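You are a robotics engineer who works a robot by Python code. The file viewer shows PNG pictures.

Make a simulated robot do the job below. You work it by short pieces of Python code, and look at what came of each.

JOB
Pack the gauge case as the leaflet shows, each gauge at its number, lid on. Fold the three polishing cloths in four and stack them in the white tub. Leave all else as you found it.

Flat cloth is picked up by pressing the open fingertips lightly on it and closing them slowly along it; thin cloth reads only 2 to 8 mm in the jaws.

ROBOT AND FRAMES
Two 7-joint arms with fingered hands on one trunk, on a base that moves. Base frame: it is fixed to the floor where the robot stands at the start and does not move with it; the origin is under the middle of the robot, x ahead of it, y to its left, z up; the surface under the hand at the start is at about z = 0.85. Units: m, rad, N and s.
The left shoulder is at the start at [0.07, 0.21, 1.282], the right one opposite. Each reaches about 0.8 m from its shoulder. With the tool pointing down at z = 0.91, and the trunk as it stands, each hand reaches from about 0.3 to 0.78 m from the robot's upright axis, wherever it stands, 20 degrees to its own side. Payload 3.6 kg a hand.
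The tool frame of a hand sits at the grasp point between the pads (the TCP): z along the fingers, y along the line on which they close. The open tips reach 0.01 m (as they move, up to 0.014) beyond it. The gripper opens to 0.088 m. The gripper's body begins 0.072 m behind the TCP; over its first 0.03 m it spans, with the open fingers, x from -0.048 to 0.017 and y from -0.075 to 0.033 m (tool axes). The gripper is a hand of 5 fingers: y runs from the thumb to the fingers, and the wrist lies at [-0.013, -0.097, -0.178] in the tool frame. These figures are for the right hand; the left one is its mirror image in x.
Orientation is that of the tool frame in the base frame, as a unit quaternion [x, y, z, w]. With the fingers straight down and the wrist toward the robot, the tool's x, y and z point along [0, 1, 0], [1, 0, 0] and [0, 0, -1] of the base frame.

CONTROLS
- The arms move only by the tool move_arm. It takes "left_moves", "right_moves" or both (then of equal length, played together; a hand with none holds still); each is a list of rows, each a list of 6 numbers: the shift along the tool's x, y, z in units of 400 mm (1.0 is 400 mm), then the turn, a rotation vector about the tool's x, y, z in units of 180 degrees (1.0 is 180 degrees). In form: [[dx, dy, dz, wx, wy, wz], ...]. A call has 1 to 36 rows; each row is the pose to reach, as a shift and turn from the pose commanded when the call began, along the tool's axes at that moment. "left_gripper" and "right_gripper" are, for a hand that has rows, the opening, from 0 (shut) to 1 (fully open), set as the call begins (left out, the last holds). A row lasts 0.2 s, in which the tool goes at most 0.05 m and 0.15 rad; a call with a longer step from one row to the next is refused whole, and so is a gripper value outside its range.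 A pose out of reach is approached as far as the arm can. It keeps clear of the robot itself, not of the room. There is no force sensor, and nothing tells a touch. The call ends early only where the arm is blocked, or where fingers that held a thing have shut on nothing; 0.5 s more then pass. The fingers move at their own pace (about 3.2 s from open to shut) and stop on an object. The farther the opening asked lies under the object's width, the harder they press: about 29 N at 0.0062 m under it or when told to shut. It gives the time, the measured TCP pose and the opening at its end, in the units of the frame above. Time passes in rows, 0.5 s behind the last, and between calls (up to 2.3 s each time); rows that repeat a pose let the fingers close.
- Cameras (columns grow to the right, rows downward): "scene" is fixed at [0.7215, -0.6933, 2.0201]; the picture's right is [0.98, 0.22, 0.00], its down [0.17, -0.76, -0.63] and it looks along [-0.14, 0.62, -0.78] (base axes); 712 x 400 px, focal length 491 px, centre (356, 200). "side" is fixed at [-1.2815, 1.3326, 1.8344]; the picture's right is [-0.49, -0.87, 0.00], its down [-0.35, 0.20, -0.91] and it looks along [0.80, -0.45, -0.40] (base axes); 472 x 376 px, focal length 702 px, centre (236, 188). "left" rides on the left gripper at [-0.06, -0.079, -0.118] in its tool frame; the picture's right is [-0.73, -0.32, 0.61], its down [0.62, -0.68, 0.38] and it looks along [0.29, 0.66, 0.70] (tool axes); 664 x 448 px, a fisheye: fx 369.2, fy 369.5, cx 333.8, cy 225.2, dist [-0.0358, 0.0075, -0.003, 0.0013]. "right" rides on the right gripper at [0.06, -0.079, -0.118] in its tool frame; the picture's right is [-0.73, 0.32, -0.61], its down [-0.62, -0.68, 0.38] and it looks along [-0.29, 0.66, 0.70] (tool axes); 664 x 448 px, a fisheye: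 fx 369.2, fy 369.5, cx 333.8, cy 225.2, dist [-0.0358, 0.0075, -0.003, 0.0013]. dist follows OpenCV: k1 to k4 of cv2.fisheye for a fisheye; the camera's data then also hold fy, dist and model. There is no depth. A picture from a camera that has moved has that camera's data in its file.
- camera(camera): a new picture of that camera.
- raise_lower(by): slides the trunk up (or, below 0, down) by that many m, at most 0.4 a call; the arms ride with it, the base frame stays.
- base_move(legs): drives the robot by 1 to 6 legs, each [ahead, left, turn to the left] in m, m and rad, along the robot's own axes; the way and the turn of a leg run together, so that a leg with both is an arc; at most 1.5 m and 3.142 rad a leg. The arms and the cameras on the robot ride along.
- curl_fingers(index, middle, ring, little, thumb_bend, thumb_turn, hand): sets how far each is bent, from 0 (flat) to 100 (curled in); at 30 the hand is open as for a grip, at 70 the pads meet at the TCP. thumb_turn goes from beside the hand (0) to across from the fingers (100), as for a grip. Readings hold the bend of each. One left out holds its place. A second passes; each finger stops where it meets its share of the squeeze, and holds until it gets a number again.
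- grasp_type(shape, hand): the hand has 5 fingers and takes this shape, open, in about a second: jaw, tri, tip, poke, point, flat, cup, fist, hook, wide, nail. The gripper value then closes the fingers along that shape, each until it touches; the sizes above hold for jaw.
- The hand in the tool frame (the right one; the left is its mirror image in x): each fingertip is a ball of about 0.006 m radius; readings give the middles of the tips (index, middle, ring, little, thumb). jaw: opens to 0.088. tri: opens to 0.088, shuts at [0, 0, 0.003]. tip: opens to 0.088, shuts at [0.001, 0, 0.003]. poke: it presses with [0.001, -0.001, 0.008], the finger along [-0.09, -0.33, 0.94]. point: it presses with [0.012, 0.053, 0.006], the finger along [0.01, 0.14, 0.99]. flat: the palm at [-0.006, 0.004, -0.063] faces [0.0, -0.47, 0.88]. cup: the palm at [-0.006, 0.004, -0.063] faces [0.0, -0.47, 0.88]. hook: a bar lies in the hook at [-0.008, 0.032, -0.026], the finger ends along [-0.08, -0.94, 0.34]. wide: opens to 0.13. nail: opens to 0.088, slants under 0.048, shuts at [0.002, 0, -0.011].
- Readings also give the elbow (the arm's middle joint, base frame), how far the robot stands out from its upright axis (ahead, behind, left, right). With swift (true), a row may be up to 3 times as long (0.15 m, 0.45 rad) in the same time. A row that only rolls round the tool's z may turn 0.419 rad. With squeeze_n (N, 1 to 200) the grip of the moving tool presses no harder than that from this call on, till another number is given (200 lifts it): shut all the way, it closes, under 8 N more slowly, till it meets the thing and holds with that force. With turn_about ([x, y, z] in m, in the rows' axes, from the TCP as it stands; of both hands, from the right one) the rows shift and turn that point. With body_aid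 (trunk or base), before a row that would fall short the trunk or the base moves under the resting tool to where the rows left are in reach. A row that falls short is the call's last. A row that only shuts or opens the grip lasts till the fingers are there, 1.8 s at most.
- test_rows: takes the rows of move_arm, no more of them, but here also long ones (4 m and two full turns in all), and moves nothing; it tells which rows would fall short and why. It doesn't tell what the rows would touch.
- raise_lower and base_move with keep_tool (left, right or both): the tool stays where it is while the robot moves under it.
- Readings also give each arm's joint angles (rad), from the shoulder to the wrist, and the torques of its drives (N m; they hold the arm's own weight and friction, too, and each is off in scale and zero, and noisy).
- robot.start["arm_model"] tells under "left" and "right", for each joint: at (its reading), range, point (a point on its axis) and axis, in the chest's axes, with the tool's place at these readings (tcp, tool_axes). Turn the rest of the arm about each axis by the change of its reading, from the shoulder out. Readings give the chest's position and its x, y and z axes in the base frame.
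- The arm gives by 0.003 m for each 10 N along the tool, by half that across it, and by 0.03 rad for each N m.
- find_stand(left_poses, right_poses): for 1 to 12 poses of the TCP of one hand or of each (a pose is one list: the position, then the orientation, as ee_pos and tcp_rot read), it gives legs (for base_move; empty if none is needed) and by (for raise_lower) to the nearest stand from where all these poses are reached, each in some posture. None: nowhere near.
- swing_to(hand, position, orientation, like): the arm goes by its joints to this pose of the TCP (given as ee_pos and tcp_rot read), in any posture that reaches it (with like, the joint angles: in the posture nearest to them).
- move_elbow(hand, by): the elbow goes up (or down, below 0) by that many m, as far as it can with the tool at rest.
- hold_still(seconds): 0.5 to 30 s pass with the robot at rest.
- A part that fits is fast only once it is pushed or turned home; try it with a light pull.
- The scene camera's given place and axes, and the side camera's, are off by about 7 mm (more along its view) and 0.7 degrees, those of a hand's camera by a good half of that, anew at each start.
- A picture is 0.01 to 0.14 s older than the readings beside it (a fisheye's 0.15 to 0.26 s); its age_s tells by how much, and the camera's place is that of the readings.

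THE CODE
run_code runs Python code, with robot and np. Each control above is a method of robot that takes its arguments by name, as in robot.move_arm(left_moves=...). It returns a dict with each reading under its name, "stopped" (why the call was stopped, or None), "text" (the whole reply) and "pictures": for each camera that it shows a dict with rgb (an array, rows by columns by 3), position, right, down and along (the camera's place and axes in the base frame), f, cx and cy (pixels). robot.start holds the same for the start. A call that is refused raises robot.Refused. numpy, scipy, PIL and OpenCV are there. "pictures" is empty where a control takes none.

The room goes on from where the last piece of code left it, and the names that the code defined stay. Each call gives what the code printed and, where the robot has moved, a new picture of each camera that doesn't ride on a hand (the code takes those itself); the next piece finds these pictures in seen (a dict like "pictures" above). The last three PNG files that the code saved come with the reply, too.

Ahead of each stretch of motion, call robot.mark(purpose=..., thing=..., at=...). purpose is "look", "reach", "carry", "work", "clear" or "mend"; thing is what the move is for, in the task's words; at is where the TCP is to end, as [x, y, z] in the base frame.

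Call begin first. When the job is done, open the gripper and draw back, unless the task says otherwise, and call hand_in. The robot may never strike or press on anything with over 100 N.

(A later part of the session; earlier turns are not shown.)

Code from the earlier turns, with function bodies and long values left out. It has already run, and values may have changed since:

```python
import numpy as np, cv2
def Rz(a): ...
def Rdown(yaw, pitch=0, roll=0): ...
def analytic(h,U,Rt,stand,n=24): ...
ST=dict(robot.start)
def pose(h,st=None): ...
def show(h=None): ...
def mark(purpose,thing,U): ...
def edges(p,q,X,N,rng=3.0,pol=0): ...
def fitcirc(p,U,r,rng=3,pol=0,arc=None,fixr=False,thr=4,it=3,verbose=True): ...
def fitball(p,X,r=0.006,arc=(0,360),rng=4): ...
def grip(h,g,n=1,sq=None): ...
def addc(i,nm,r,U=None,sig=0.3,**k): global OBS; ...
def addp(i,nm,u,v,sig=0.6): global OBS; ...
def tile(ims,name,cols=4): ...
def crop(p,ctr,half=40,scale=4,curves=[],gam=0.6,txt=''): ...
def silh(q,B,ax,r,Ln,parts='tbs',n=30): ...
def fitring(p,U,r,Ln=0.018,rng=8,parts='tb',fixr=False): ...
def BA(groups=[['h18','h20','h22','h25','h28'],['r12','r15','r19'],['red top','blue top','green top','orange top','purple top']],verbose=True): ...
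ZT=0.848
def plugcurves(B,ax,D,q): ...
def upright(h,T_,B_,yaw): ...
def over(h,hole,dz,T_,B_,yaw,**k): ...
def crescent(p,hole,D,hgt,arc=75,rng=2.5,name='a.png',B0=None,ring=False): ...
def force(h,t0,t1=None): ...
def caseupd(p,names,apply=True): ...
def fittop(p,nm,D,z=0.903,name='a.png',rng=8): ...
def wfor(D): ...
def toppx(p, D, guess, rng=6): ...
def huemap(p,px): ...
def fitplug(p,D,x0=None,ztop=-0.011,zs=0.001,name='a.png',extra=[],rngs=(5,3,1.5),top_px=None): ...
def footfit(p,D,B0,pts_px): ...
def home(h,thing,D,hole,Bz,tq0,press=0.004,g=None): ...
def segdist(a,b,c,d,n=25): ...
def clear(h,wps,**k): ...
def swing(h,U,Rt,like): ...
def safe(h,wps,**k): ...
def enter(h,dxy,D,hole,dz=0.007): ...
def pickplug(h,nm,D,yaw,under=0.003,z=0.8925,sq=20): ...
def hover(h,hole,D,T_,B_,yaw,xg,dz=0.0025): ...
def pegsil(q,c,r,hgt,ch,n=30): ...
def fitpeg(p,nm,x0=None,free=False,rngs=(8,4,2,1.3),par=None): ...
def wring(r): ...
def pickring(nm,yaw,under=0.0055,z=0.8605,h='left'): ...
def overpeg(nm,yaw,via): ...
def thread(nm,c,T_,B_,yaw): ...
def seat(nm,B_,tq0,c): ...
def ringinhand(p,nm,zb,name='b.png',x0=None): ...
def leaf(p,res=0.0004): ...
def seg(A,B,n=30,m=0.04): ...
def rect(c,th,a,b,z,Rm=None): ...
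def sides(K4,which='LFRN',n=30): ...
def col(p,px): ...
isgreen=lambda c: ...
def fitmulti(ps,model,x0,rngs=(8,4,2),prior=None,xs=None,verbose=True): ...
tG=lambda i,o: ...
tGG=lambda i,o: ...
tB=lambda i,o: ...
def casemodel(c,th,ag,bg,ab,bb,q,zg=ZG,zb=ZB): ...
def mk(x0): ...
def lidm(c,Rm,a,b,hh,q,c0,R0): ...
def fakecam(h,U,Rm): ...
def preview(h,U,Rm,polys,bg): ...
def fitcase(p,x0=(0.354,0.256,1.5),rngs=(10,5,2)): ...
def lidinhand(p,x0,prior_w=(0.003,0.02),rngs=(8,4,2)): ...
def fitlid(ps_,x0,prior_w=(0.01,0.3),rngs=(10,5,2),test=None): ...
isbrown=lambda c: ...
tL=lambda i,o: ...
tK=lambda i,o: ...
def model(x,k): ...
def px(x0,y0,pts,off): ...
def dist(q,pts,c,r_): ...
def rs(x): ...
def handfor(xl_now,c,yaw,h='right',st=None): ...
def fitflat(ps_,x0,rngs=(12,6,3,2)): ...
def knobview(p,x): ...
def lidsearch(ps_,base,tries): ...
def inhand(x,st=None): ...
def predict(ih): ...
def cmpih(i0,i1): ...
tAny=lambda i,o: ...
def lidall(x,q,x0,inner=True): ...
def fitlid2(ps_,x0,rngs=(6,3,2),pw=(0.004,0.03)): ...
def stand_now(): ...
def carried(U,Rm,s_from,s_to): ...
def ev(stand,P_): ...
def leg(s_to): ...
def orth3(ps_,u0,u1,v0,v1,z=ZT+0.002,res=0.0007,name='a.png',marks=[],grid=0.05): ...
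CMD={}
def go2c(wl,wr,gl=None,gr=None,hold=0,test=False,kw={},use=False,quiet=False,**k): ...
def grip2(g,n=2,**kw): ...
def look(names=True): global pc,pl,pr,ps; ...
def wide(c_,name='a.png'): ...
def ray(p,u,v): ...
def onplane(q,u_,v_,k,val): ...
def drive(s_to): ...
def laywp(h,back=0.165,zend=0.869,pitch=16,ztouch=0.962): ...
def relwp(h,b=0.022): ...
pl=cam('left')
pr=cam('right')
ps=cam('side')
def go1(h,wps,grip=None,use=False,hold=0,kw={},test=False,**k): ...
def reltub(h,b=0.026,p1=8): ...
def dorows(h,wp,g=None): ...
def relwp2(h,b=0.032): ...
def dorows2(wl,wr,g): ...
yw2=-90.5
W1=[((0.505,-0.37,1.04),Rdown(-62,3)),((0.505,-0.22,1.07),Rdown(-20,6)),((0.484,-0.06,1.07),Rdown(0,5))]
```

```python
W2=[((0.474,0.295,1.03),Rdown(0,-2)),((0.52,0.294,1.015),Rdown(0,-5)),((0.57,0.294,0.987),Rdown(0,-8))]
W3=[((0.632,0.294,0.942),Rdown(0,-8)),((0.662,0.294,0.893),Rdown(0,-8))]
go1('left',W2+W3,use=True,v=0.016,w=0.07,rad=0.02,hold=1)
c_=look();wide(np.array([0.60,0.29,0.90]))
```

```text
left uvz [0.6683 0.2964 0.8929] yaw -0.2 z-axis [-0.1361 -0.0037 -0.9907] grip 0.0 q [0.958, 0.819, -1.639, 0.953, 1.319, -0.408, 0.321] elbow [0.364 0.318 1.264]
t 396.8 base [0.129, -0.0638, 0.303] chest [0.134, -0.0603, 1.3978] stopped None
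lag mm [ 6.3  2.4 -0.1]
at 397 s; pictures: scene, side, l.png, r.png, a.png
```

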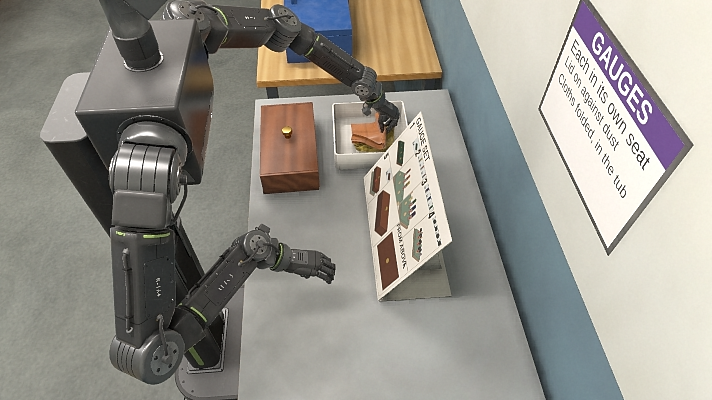

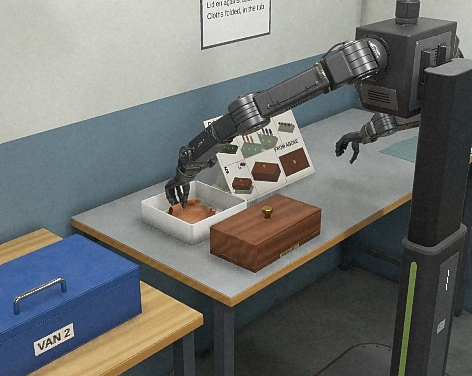

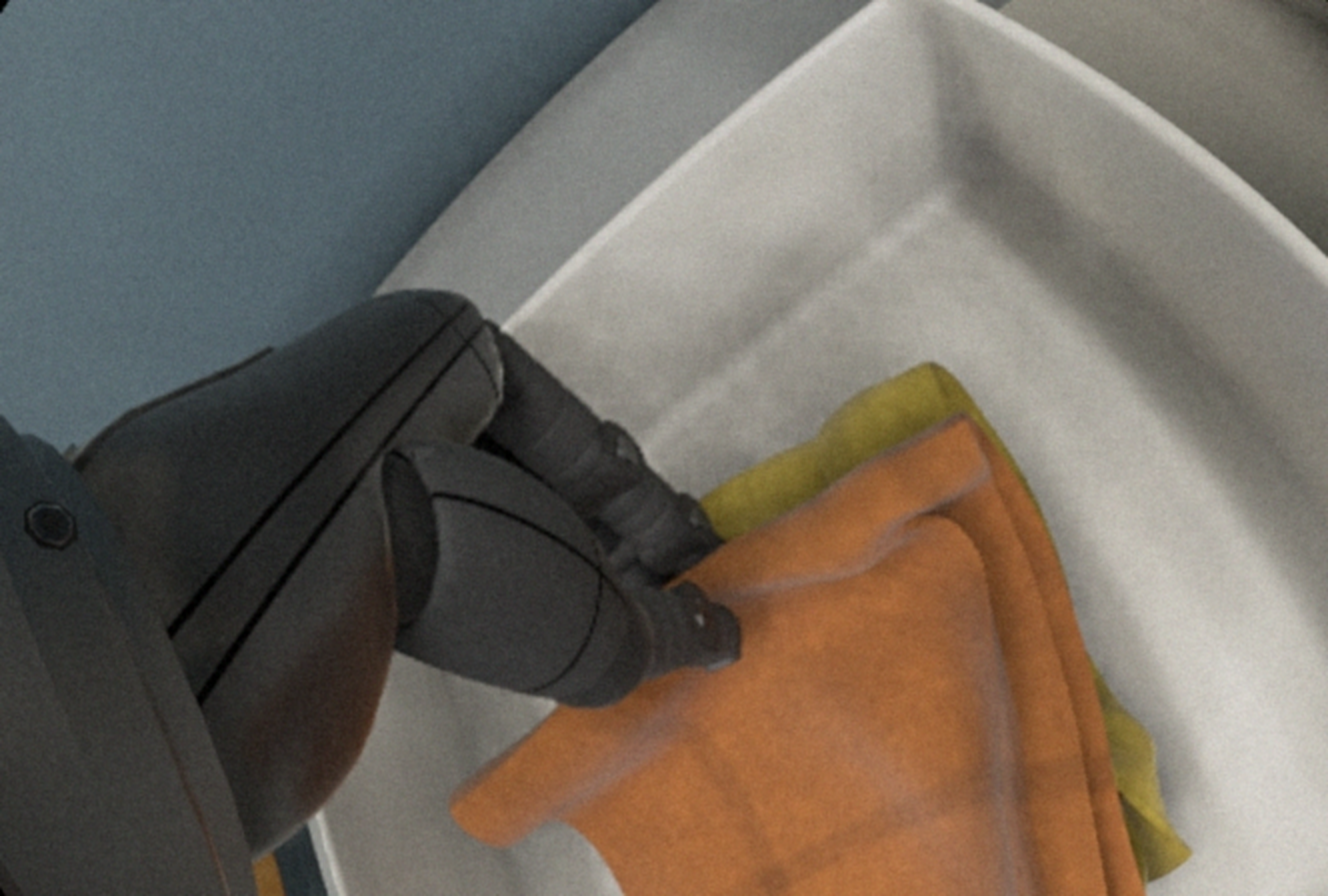

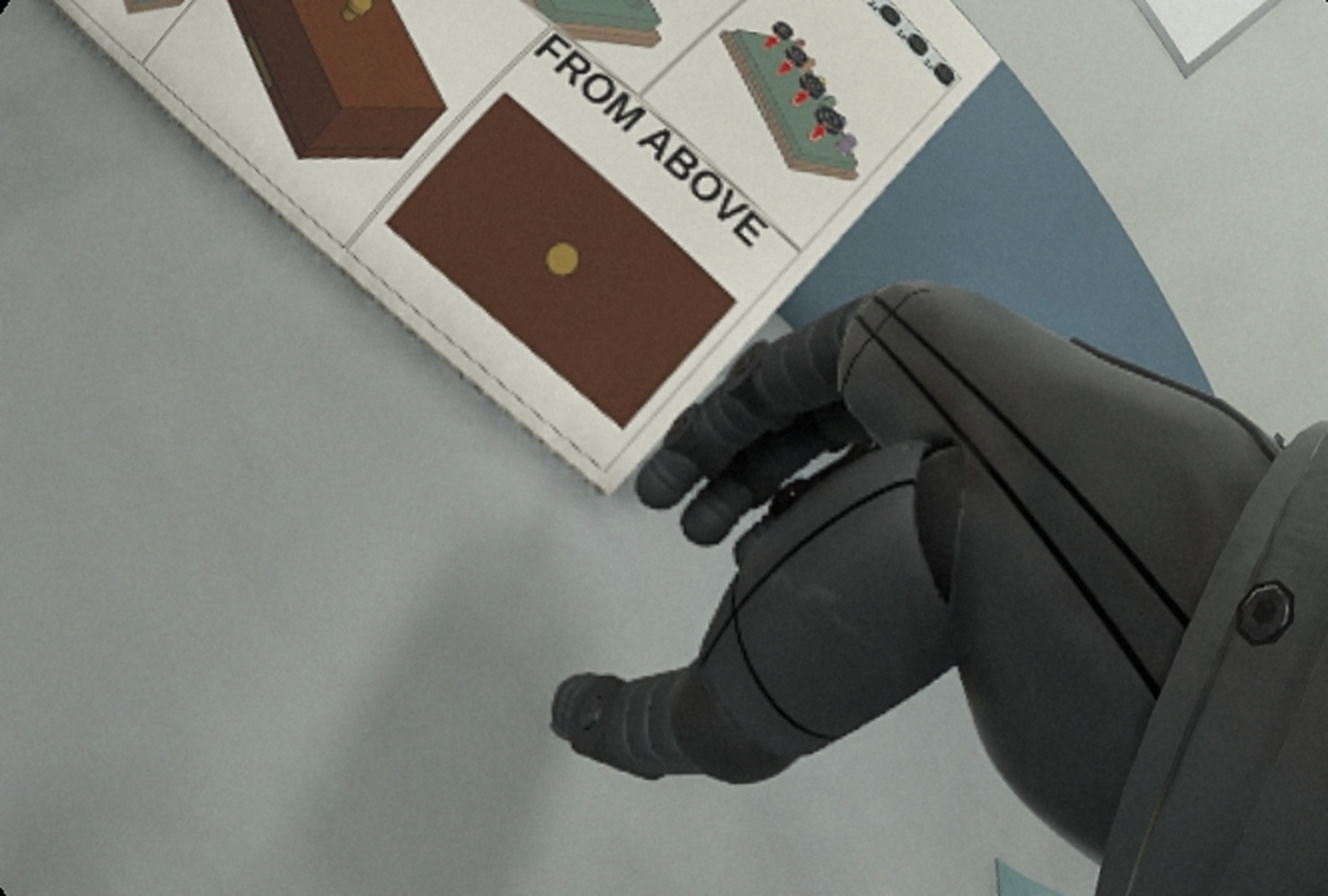

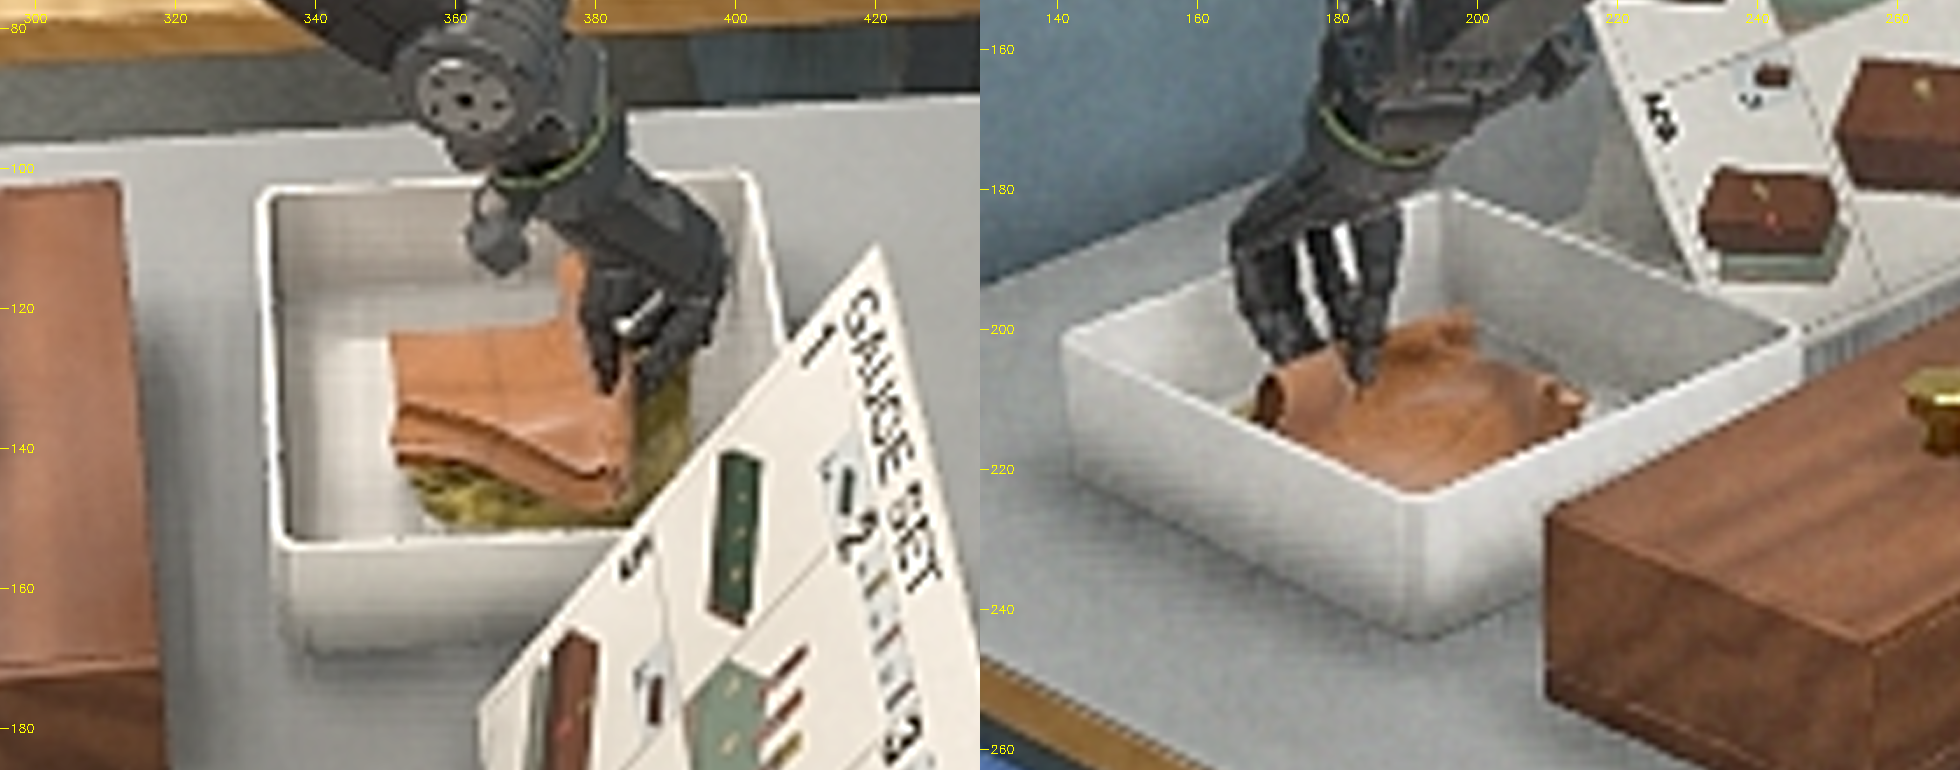

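```python
CMD['left']=pose('left')
def reltub(h,b=0.023,p1=12,dz=-0.002):
    a,Rm=CMD[h];yaw=np.degrees(np.arctan2(Rm[1,1],Rm[0,1]));f_=Rz(yaw)@[1,0,0.];p0=np.degrees(np.arcsin(Rm[:,2]@f_))
    o=[(a+f_*b*t+[0,0,dz*s_],Rdown(yaw,p0+(p1-p0)*s_)) for t,s_ in((0,0.06),(0.02,0.18),(0.08,0.33),(0.25,0.5),(0.5,0.68),(0.77,0.85),(1.0,1.0))]
    o+=[(a+f_*(b+d_)+[0,0,z_],Rdown(yaw,p1)) for d_,z_ in((0.003,0.004),(0.004,0.016),(0.002,0.034),(-0.004,0.056),(-0.012,0.074),(-0.018,0.084))]
    return o
wp=reltub('left');mark('clear','orange polishing cloth',wp[-1][0])
dorows('left',wp,0.027)
c_=look();wide(np.array([0.60,0.29,0.90]))
```

```text
left uvz [0.6734 0.2957 0.9772] yaw -0.1 z-axis [ 0.2069  0.0045 -0.9783] grip 0.0288 q [0.674, 1.075, -1.182, 1.433, 0.44, -0.391, 0.969] elbow [0.291 0.37  1.271]
t 399.8 base [0.129, -0.0638, 0.303] chest [0.1335, -0.0602, 1.3967] stopped None
at 400 s; pictures: scene, side, l.png, r.png, a.png
```

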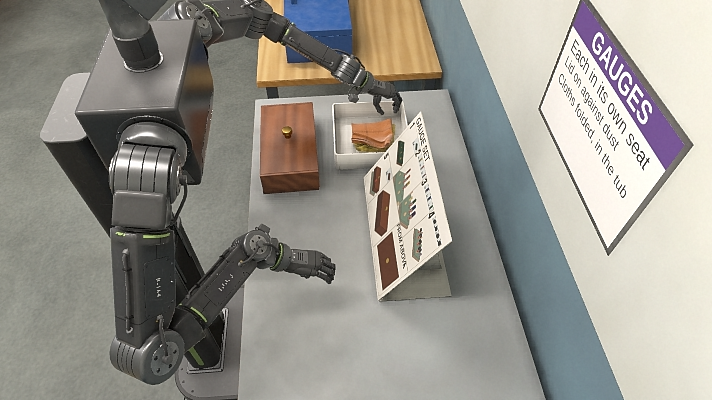

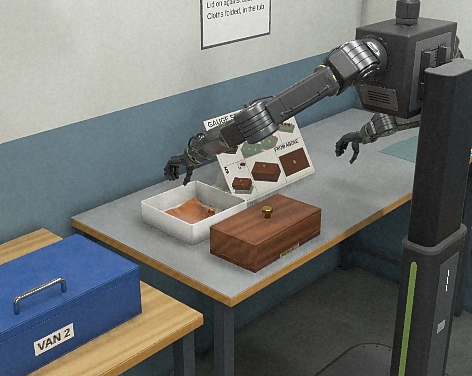

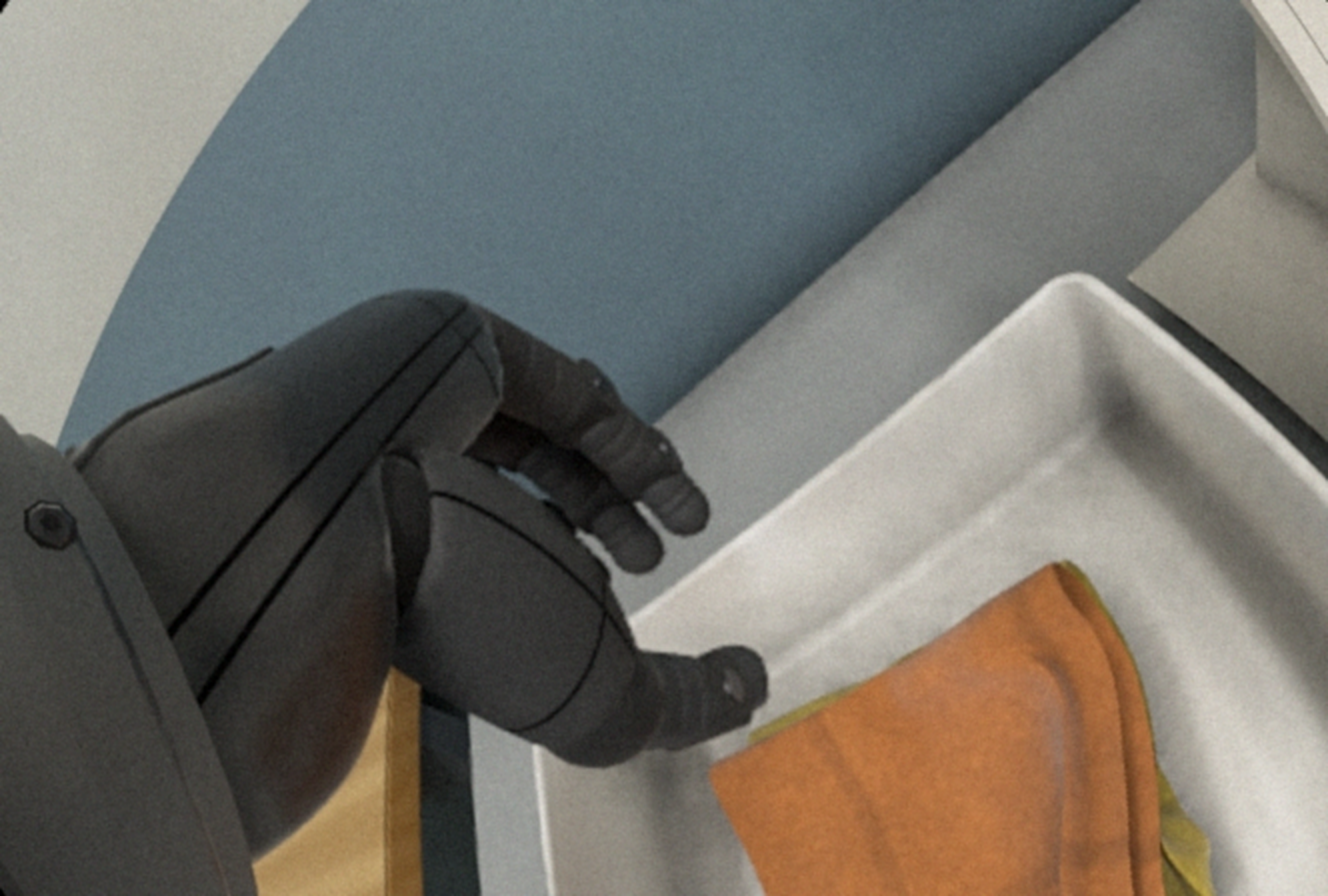

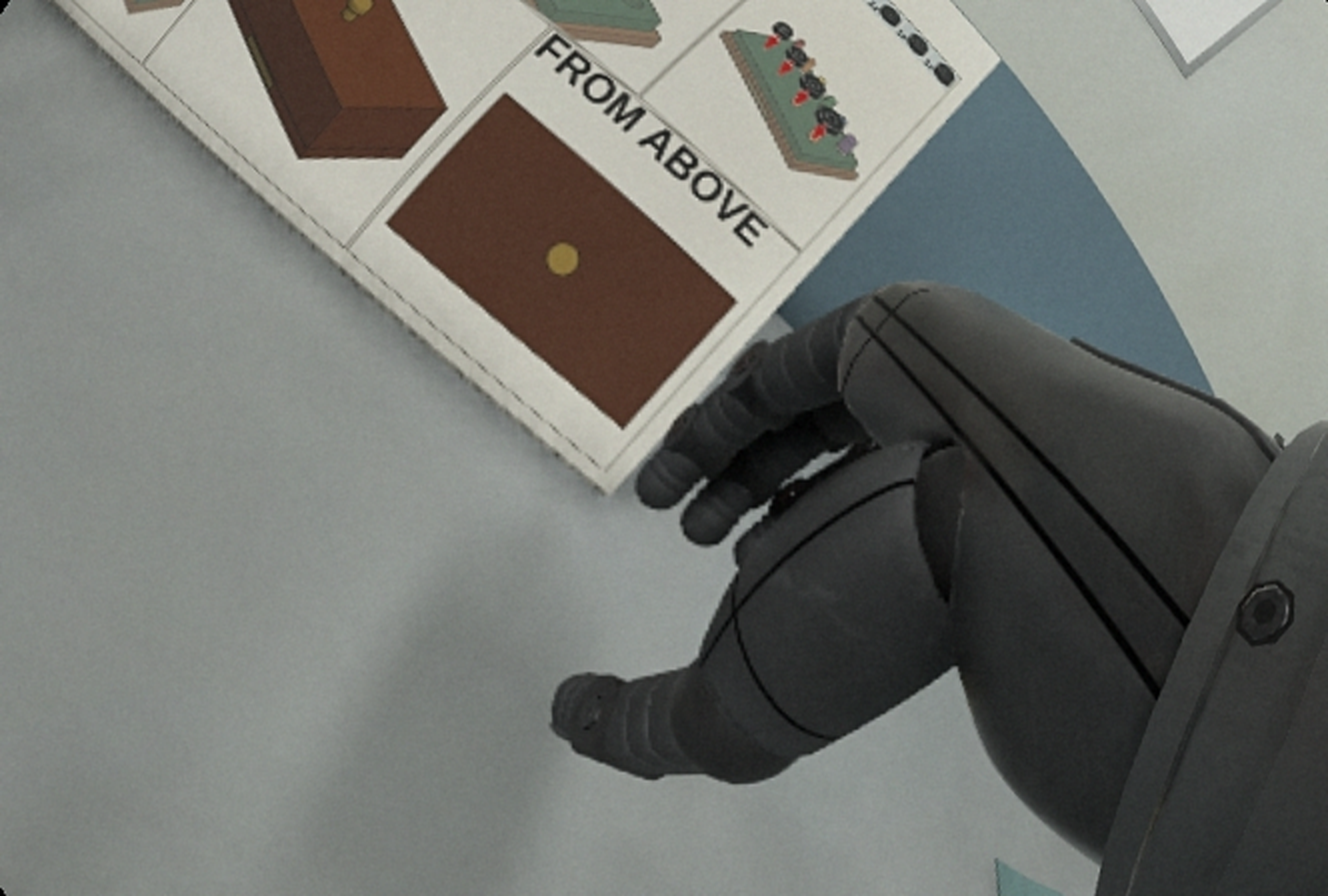

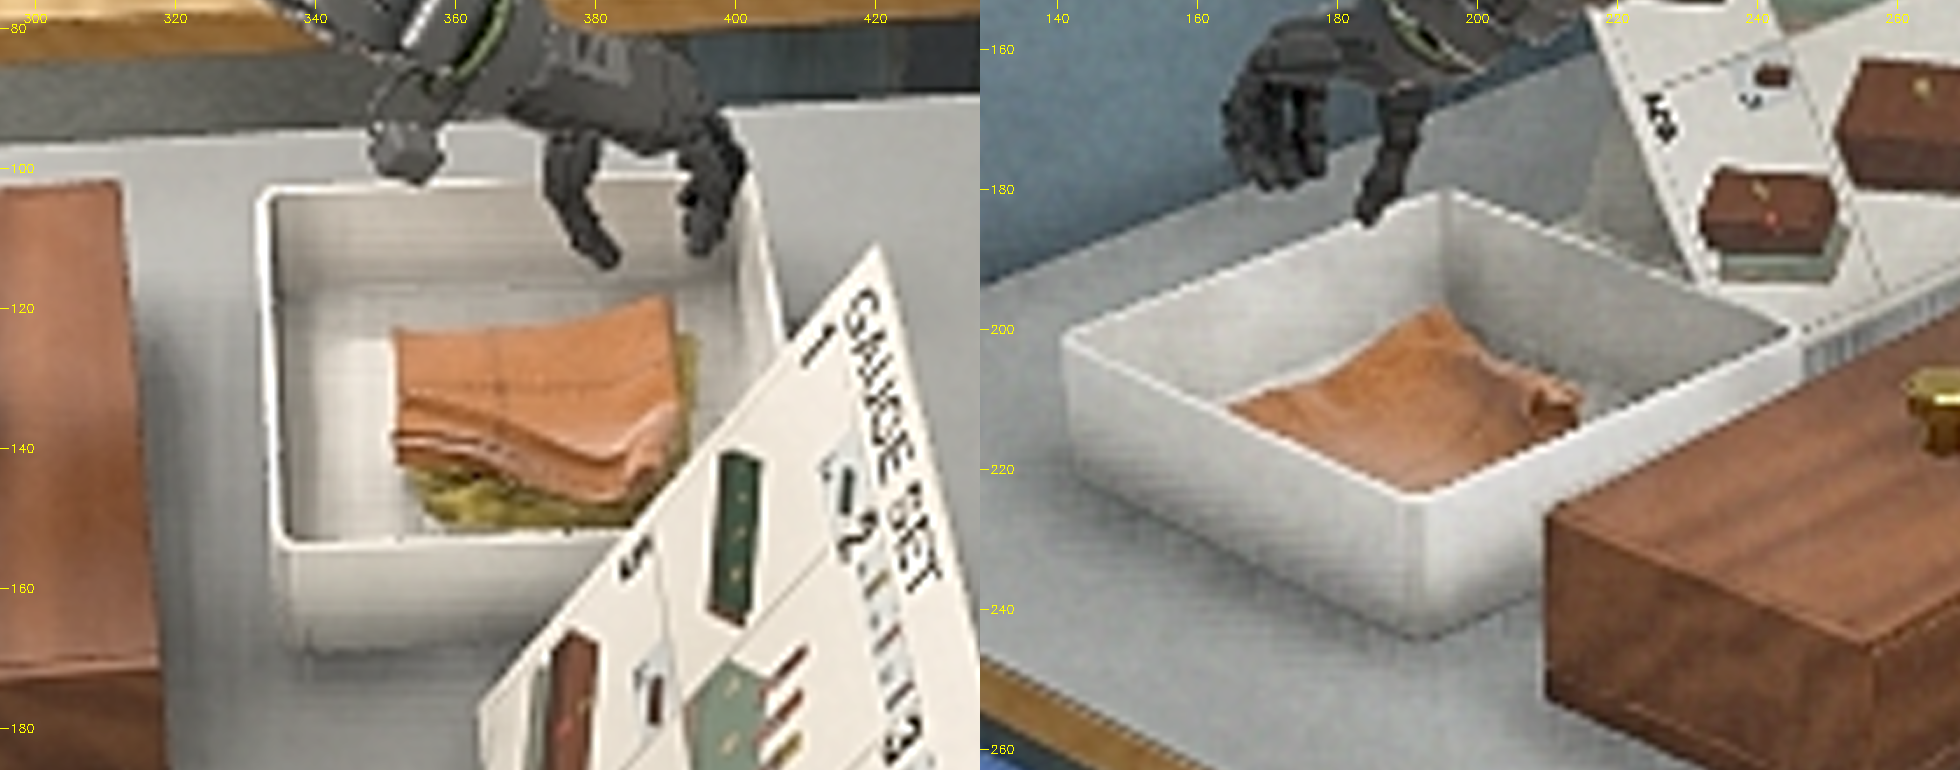

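```python
Pt=[('pl','left',(0.404,-0.654,0.857),-2.3,0),('pr','right',(0.395,-0.879,0.857),-2.3,0),('ul','left',(0.42,-0.63,0.992),-2.3,14),('ur','right',(0.41,-0.855,0.992),-2.3,14),
('ml','left',(0.60,-0.40,0.992),-12,14),('mr','right',(0.555,-0.62,0.992),-12,14),('el','left',(0.41,-0.36,0.869),-12,18),('er','right',(0.365,-0.58,0.869),-12,18),('f2','left',(0.45,-0.48,0.859),-102,0)]
def worst(st,U,yw,pt):
    sh=np.r_[st[0],st[1],1.2814+st[3]]+Rz(st[2])@[0.067,-0.208,0];w=np.array(U)+Rdown(yw,pt)@[-0.013,-0.097,-0.178]
    a=analytic('right',U,Rdown(yw,pt),st)
    if a is None: return None
    e=a[4][3];L1=np.linalg.norm(e-sh);L2=np.linalg.norm(e-w);d=np.linalg.norm(w-sh);n=(w-sh)/d;x=(L1**2-L2**2+d*d)/(2*d);r=np.sqrt(max(L1**2-x*x,0))
    return round((sh+n*x)[1]-r*np.sqrt(1-n[1]**2),3),round(e[1],3)
for st in [(0.046,-0.44,-25,0.115),(0.02,-0.47,-25,0.115),(0.0,-0.50,-20,0.115),(0.0,-0.50,-30,0.115),(-0.02,-0.52,-15,0.115),(0.03,-0.48,-35,0.115),(0.0,-0.54,-25,0.115)]:
    ev(st,Pt);print('   elbow worst/ik',worst(st,*Pt[1][2:]),worst(st,*Pt[3][2:]))
```

```text
(0.046, -0.44, -25, 0.115) pl:m0.20 c0.15 pr:m0.83 c0.27 ul:m0.13 c0.14 ur:m0.70 c0.27 ml:m0.44 c0.20 mr:m0.41 c0.17 el:m0.33 c0.24 er:m0.61 c0.20 f2:m0.94 c0.28
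   elbow worst/ik (np.float64(-0.919), np.float64(-0.85)) (np.float64(-0.956), np.float64(-0.855))
(0.02, -0.47, -25, 0.115) pl:m0.25 c0.16 pr:m0.77 c0.25 ul:m0.17 c0.14 ur:m0.68 c0.26 ml:m0.47 c0.28 mr:m0.35 c0.16 el:m0.37 c0.14 er:m0.52 c0.19 f2:m0.95 c0.29
   elbow worst/ik (np.float64(-0.936), np.float64(-0.858)) (np.float64(-0.977), np.float64(-0.881))
(0.0, -0.5, -20, 0.115) pl:m0.28 c0.16 pr:m0.73 c0.25 ul:m0.20 c0.15 ur:m0.63 c0.25 ml:m0.58 c0.29 mr:m0.34 c0.16 el:m0.50 c0.17 er:m0.47 c0.19 f2:m0.84 c0.29
   elbow worst/ik (np.float64(-0.963), np.float64(-0.872)) (np.float64(-1.003), np.float64(-0.899))
(0.0, -0.5, -30, 0.115) pl:m0.28 c0.17 pr:m0.74 c0.22 ul:m0.20 c0.14 ur:m0.64 c0.23 ml:m0.58 c0.31 mr:m0.21 c0.15 el:m0.42 c0.15 er:m0.40 c0.18 f2:m0.98 c0.31
   elbow worst/ik (np.float64(-0.94), np.float64(-0.859)) (np.float64(-0.988), np.float64(-0.89))
(-0.02, -0.52, -15, 0.115) pl:m0.30 c0.16 pr:m0.71 c0.25 ul:m0.22 c0.15 ur:m0.60 c0.24 ml:m0.65 c0.29 mr:m0.34 c0.16 el:m0.60 c0.20 er:m0.44 c0.18 f2:m0.81 c0.28
   elbow worst/ik (np.float64(-0.978), np.float64(-0.881)) (np.float64(-1.019), np.float64(-0.907))
(0.03, -0.48, -35, 0.115) pl:m0.24 c0.17 pr:m0.77 c0.22 ul:m0.18 c0.14 ur:m0.67 c0.24 ml:m0.49 c0.22 mr:m0.23 c0.15 el:m0.28 c0.11 er:m0.44 c0.18 f2:m0.90 c0.31
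   elbow worst/ik (np.float64(-0.925), np.float64(-0.848)) (np.float64(-0.971), np.float64(-0.876))
(0.0, -0.54, -25, 0.115) pl:m0.31 c0.17 pr:m0.69 c0.23 ul:m0.24 c0.14 ur:m0.58 c0.22 ml:m0.68 c0.32 mr:m0.21 c0.15 el:m0.48 c0.16 er:m0.36 c0.17 f2:m0.89 c0.31
   elbow worst/ik (np.float64(-0.984), np.float64(-0.887)) (np.float64(-1.027), np.float64(-0.921))
at 400 s; pictures: none, as the robot has not moved
```

```python
mark('reach','teal polishing cloth',(0.404,-0.654,0.857))
wl=[((0.57,0.245,1.005),Rdown(0,10)),((0.495,0.11,0.995),Rdown(2,10)),((0.485,-0.02,0.965),Rdown(5,10))]
go1('left',wl,grip=0.042/0.088,rad=0.08)
CMD['right']=pose('right')
SB=np.array([0.01,-0.485,-25.]);s0=stand_now()
def emu(wps,S_): return [carried(U,Rm,S_,stand_now()) for U,Rm in wps]
yw=-2.3
AL=[((0.404,-0.654,0.90),Rdown(yw,0)),((0.404,-0.654,0.8575),Rdown(yw,0))]
AR=[((0.395,-0.879,0.901),Rdown(yw,0)),((0.395,-0.879,0.8585),Rdown(yw,0))]
dlr=np.array([-0.009,-0.225,0.001])
BL=[((0.404,-0.654,0.90),Rdown(yw,4)),((0.408,-0.65,0.975),Rdown(yw,14)),((0.50,-0.55,1.0),Rdown(yw,14)),((0.60,-0.46,0.992),Rdown(yw,14))]
CL=[((0.588,-0.46,0.967),Rdown(yw,16)),((0.538,-0.458,0.949),Rdown(yw,18)),((0.405,-0.452,0.869),Rdown(yw,18)),((0.367,-0.45,0.869),Rdown(yw,18)),((0.367,-0.45,0.93),Rdown(yw,18))]
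BR=[(np.array(U)+dlr,Rm) for U,Rm in BL];CR=[(np.array(U)+dlr,Rm) for U,Rm in CL]
for S_ in [SB,np.array([0.0,-0.50,-25.]),np.array([0.0,-0.50,-20.])]:
    print(S_);go2c(emu(AL,S_),emu(AR,S_),test=True)
    go2c(emu(AL+BL+CL,S_),emu(AR+BR+CR,S_),test=True,v=0.049,w=0.149,rad=0.005)
c_=look();wide(np.array([0.60,0.29,0.90]))
```

```text
left uvz [ 0.4847 -0.0198  0.9653] yaw 5.0 z-axis [ 0.1692  0.0191 -0.9854] grip 0.0414 q [0.166, 0.536, -1.11, 2.084, -0.4, -1.412, 1.293] elbow [0.235 0.247 1.126]
t 403.5 base [0.129, -0.0638, 0.303] chest [0.1334, -0.0617, 1.3971] stopped None
lag mm [-0.3  0.2  0.3]
[  0.01   -0.485 -25.   ]
7 every row is in reach
21 every row is in reach
[  0.   -0.5 -25. ]
7 every row is in reach
21 every row is in reach
[  0.   -0.5 -20. ]
7 every row is in reach
21 every row is in reach
at 403 s; pictures: scene, side, l.png, r.png, a.png
```

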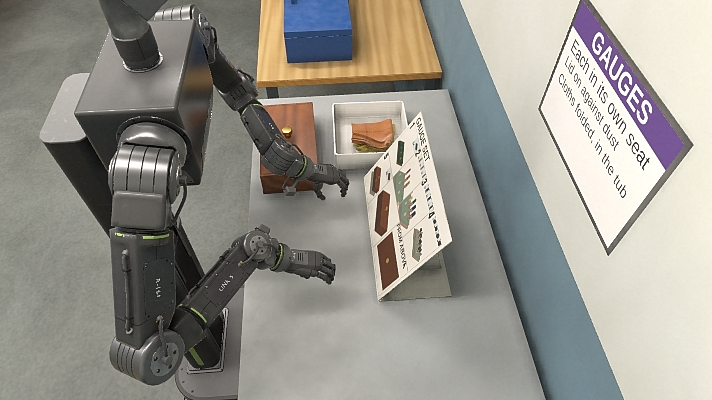

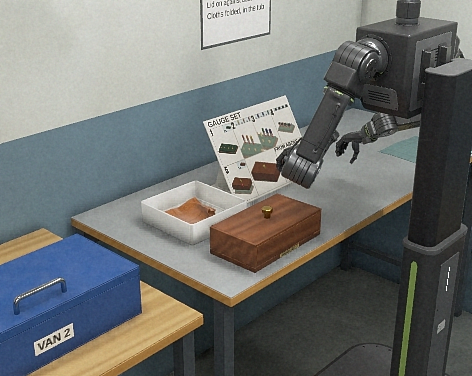

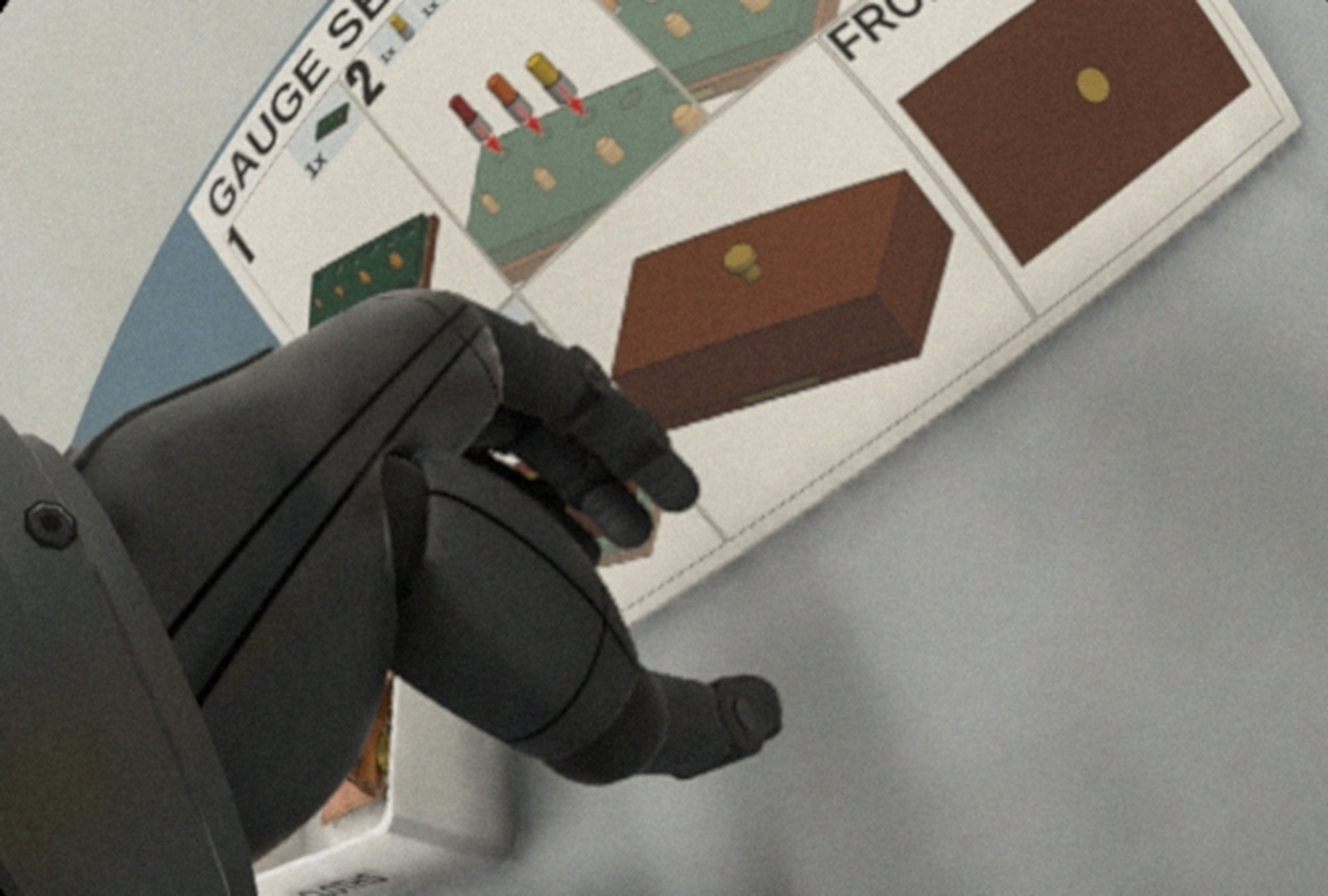

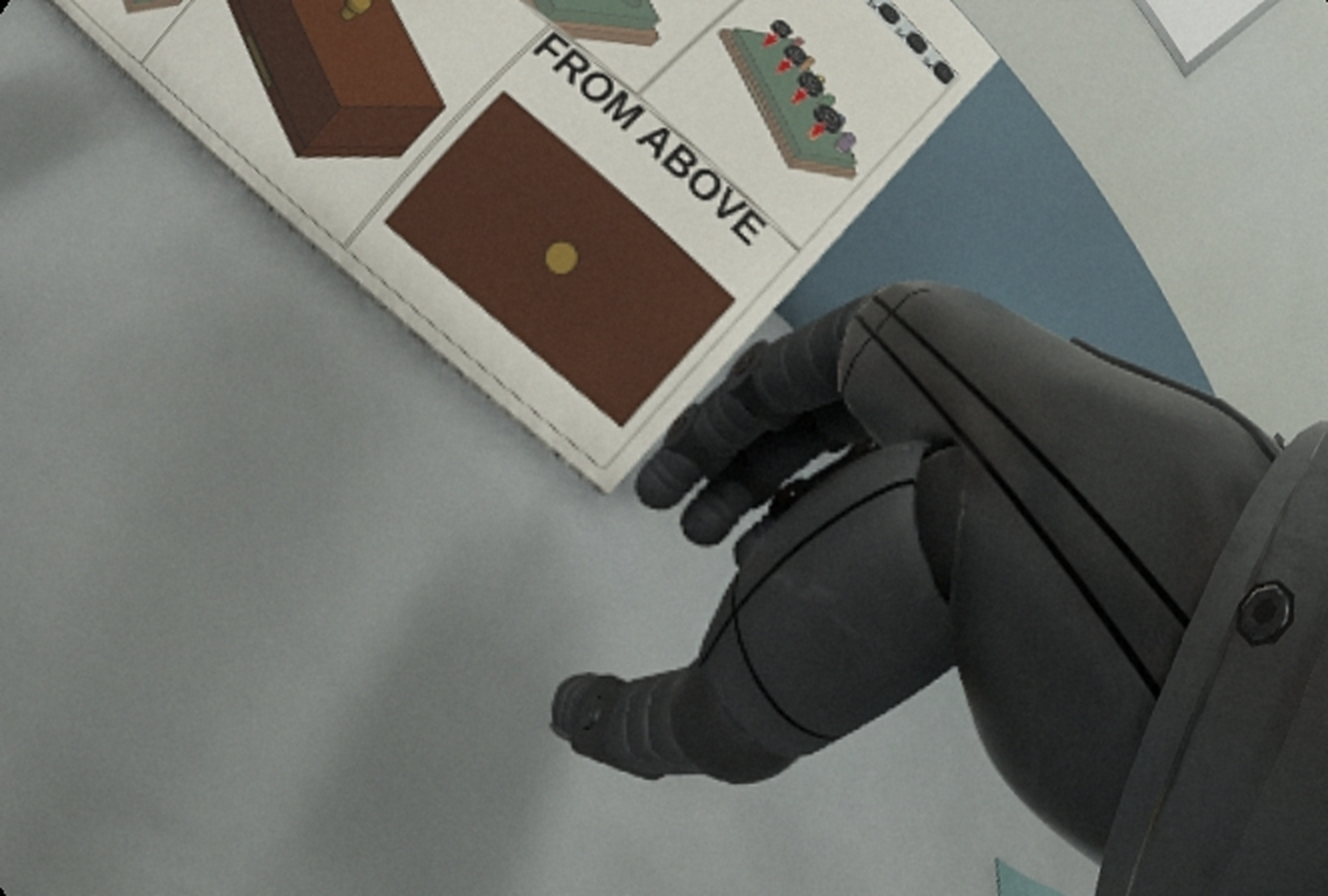

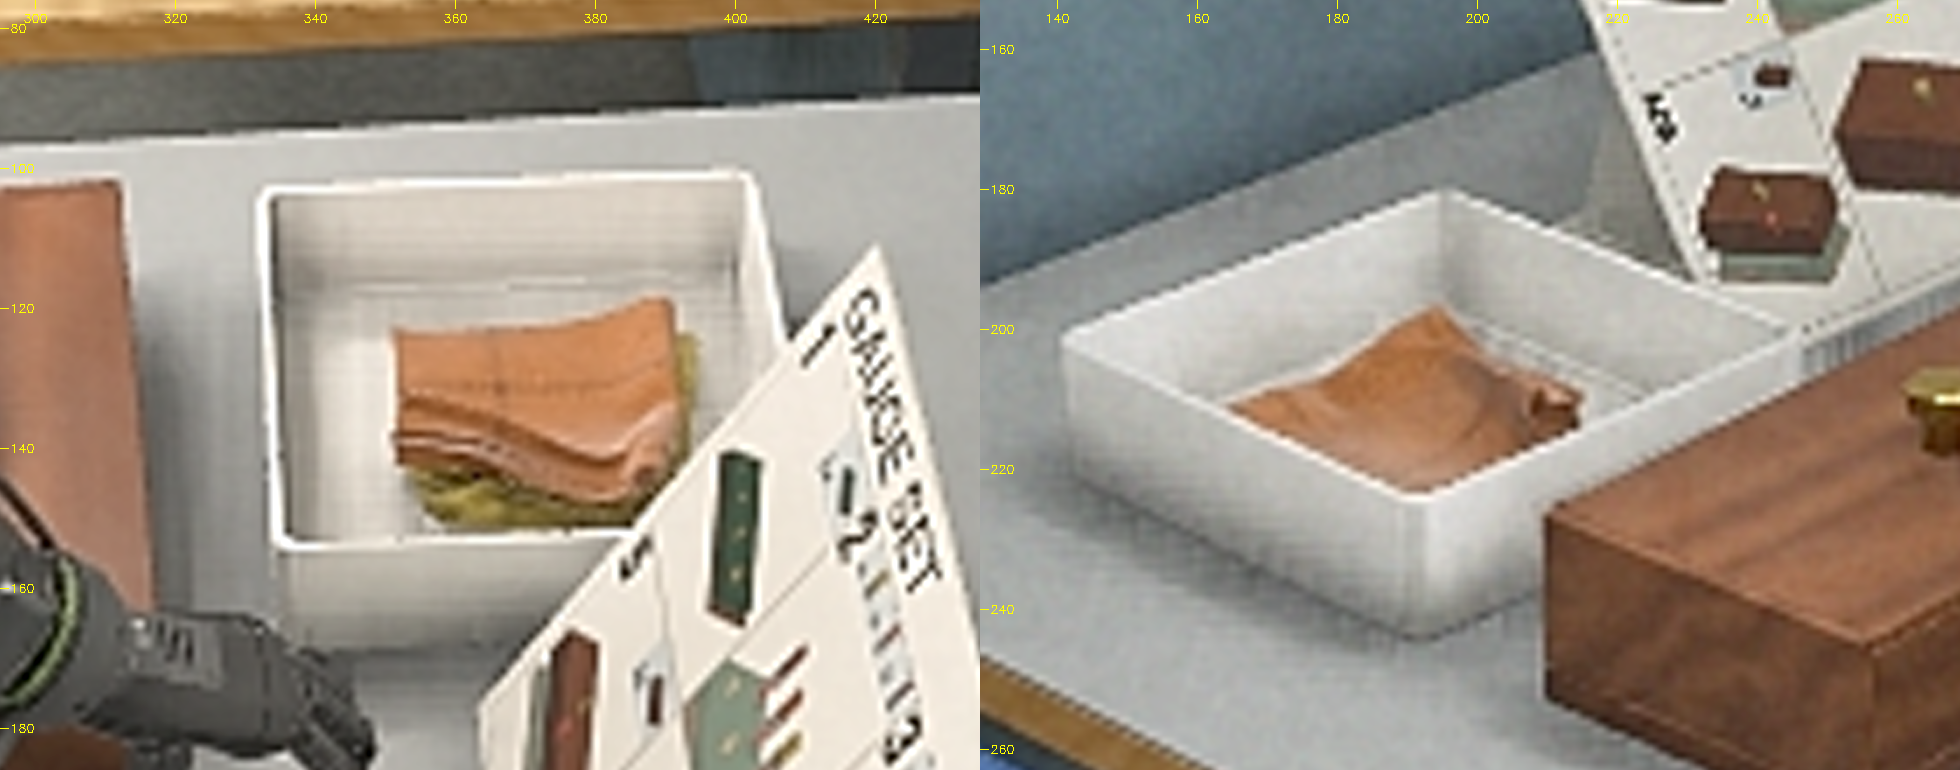

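```python
print(leg((0.005,-0.49,-24)))
drive((0.005,-0.49,-24));print(ST['stands out'])
c_=look();orth3([pl,pr],0.15,0.65,-1.15,-0.5,res=0.0007)
```

```text
[-0.017582839314724336, -0.40645410507870366, -0.42517304763960306]
left uvz [ 0.3847 -0.5696  0.9656] yaw -19.2 z-axis [ 0.1607 -0.0525 -0.9856] grip 0.0414 q [0.166, 0.536, -1.108, 2.084, -0.4, -1.414, 1.292] elbow [ 0.267 -0.223  1.126]
right uvz [ 0.2447 -0.7666  0.9593] yaw -23.8 z-axis [ 0.2189 -0.0963 -0.971 ] grip 0.0411 q [-0.237, 0.792, -0.834, 2.234, -0.552, -1.08, 1.29] elbow [-0.126 -0.877  1.168]
t 406.6 base [0.156, -0.4636, -0.123] chest [0.1521, -0.4631, 1.3971] stopped None
[  0.0136  -0.489  -24.0474]
[0.43, 0.27, 0.41, 0.49]
at 407 s; pictures: scene, side, l.png, r.png, a.png
```

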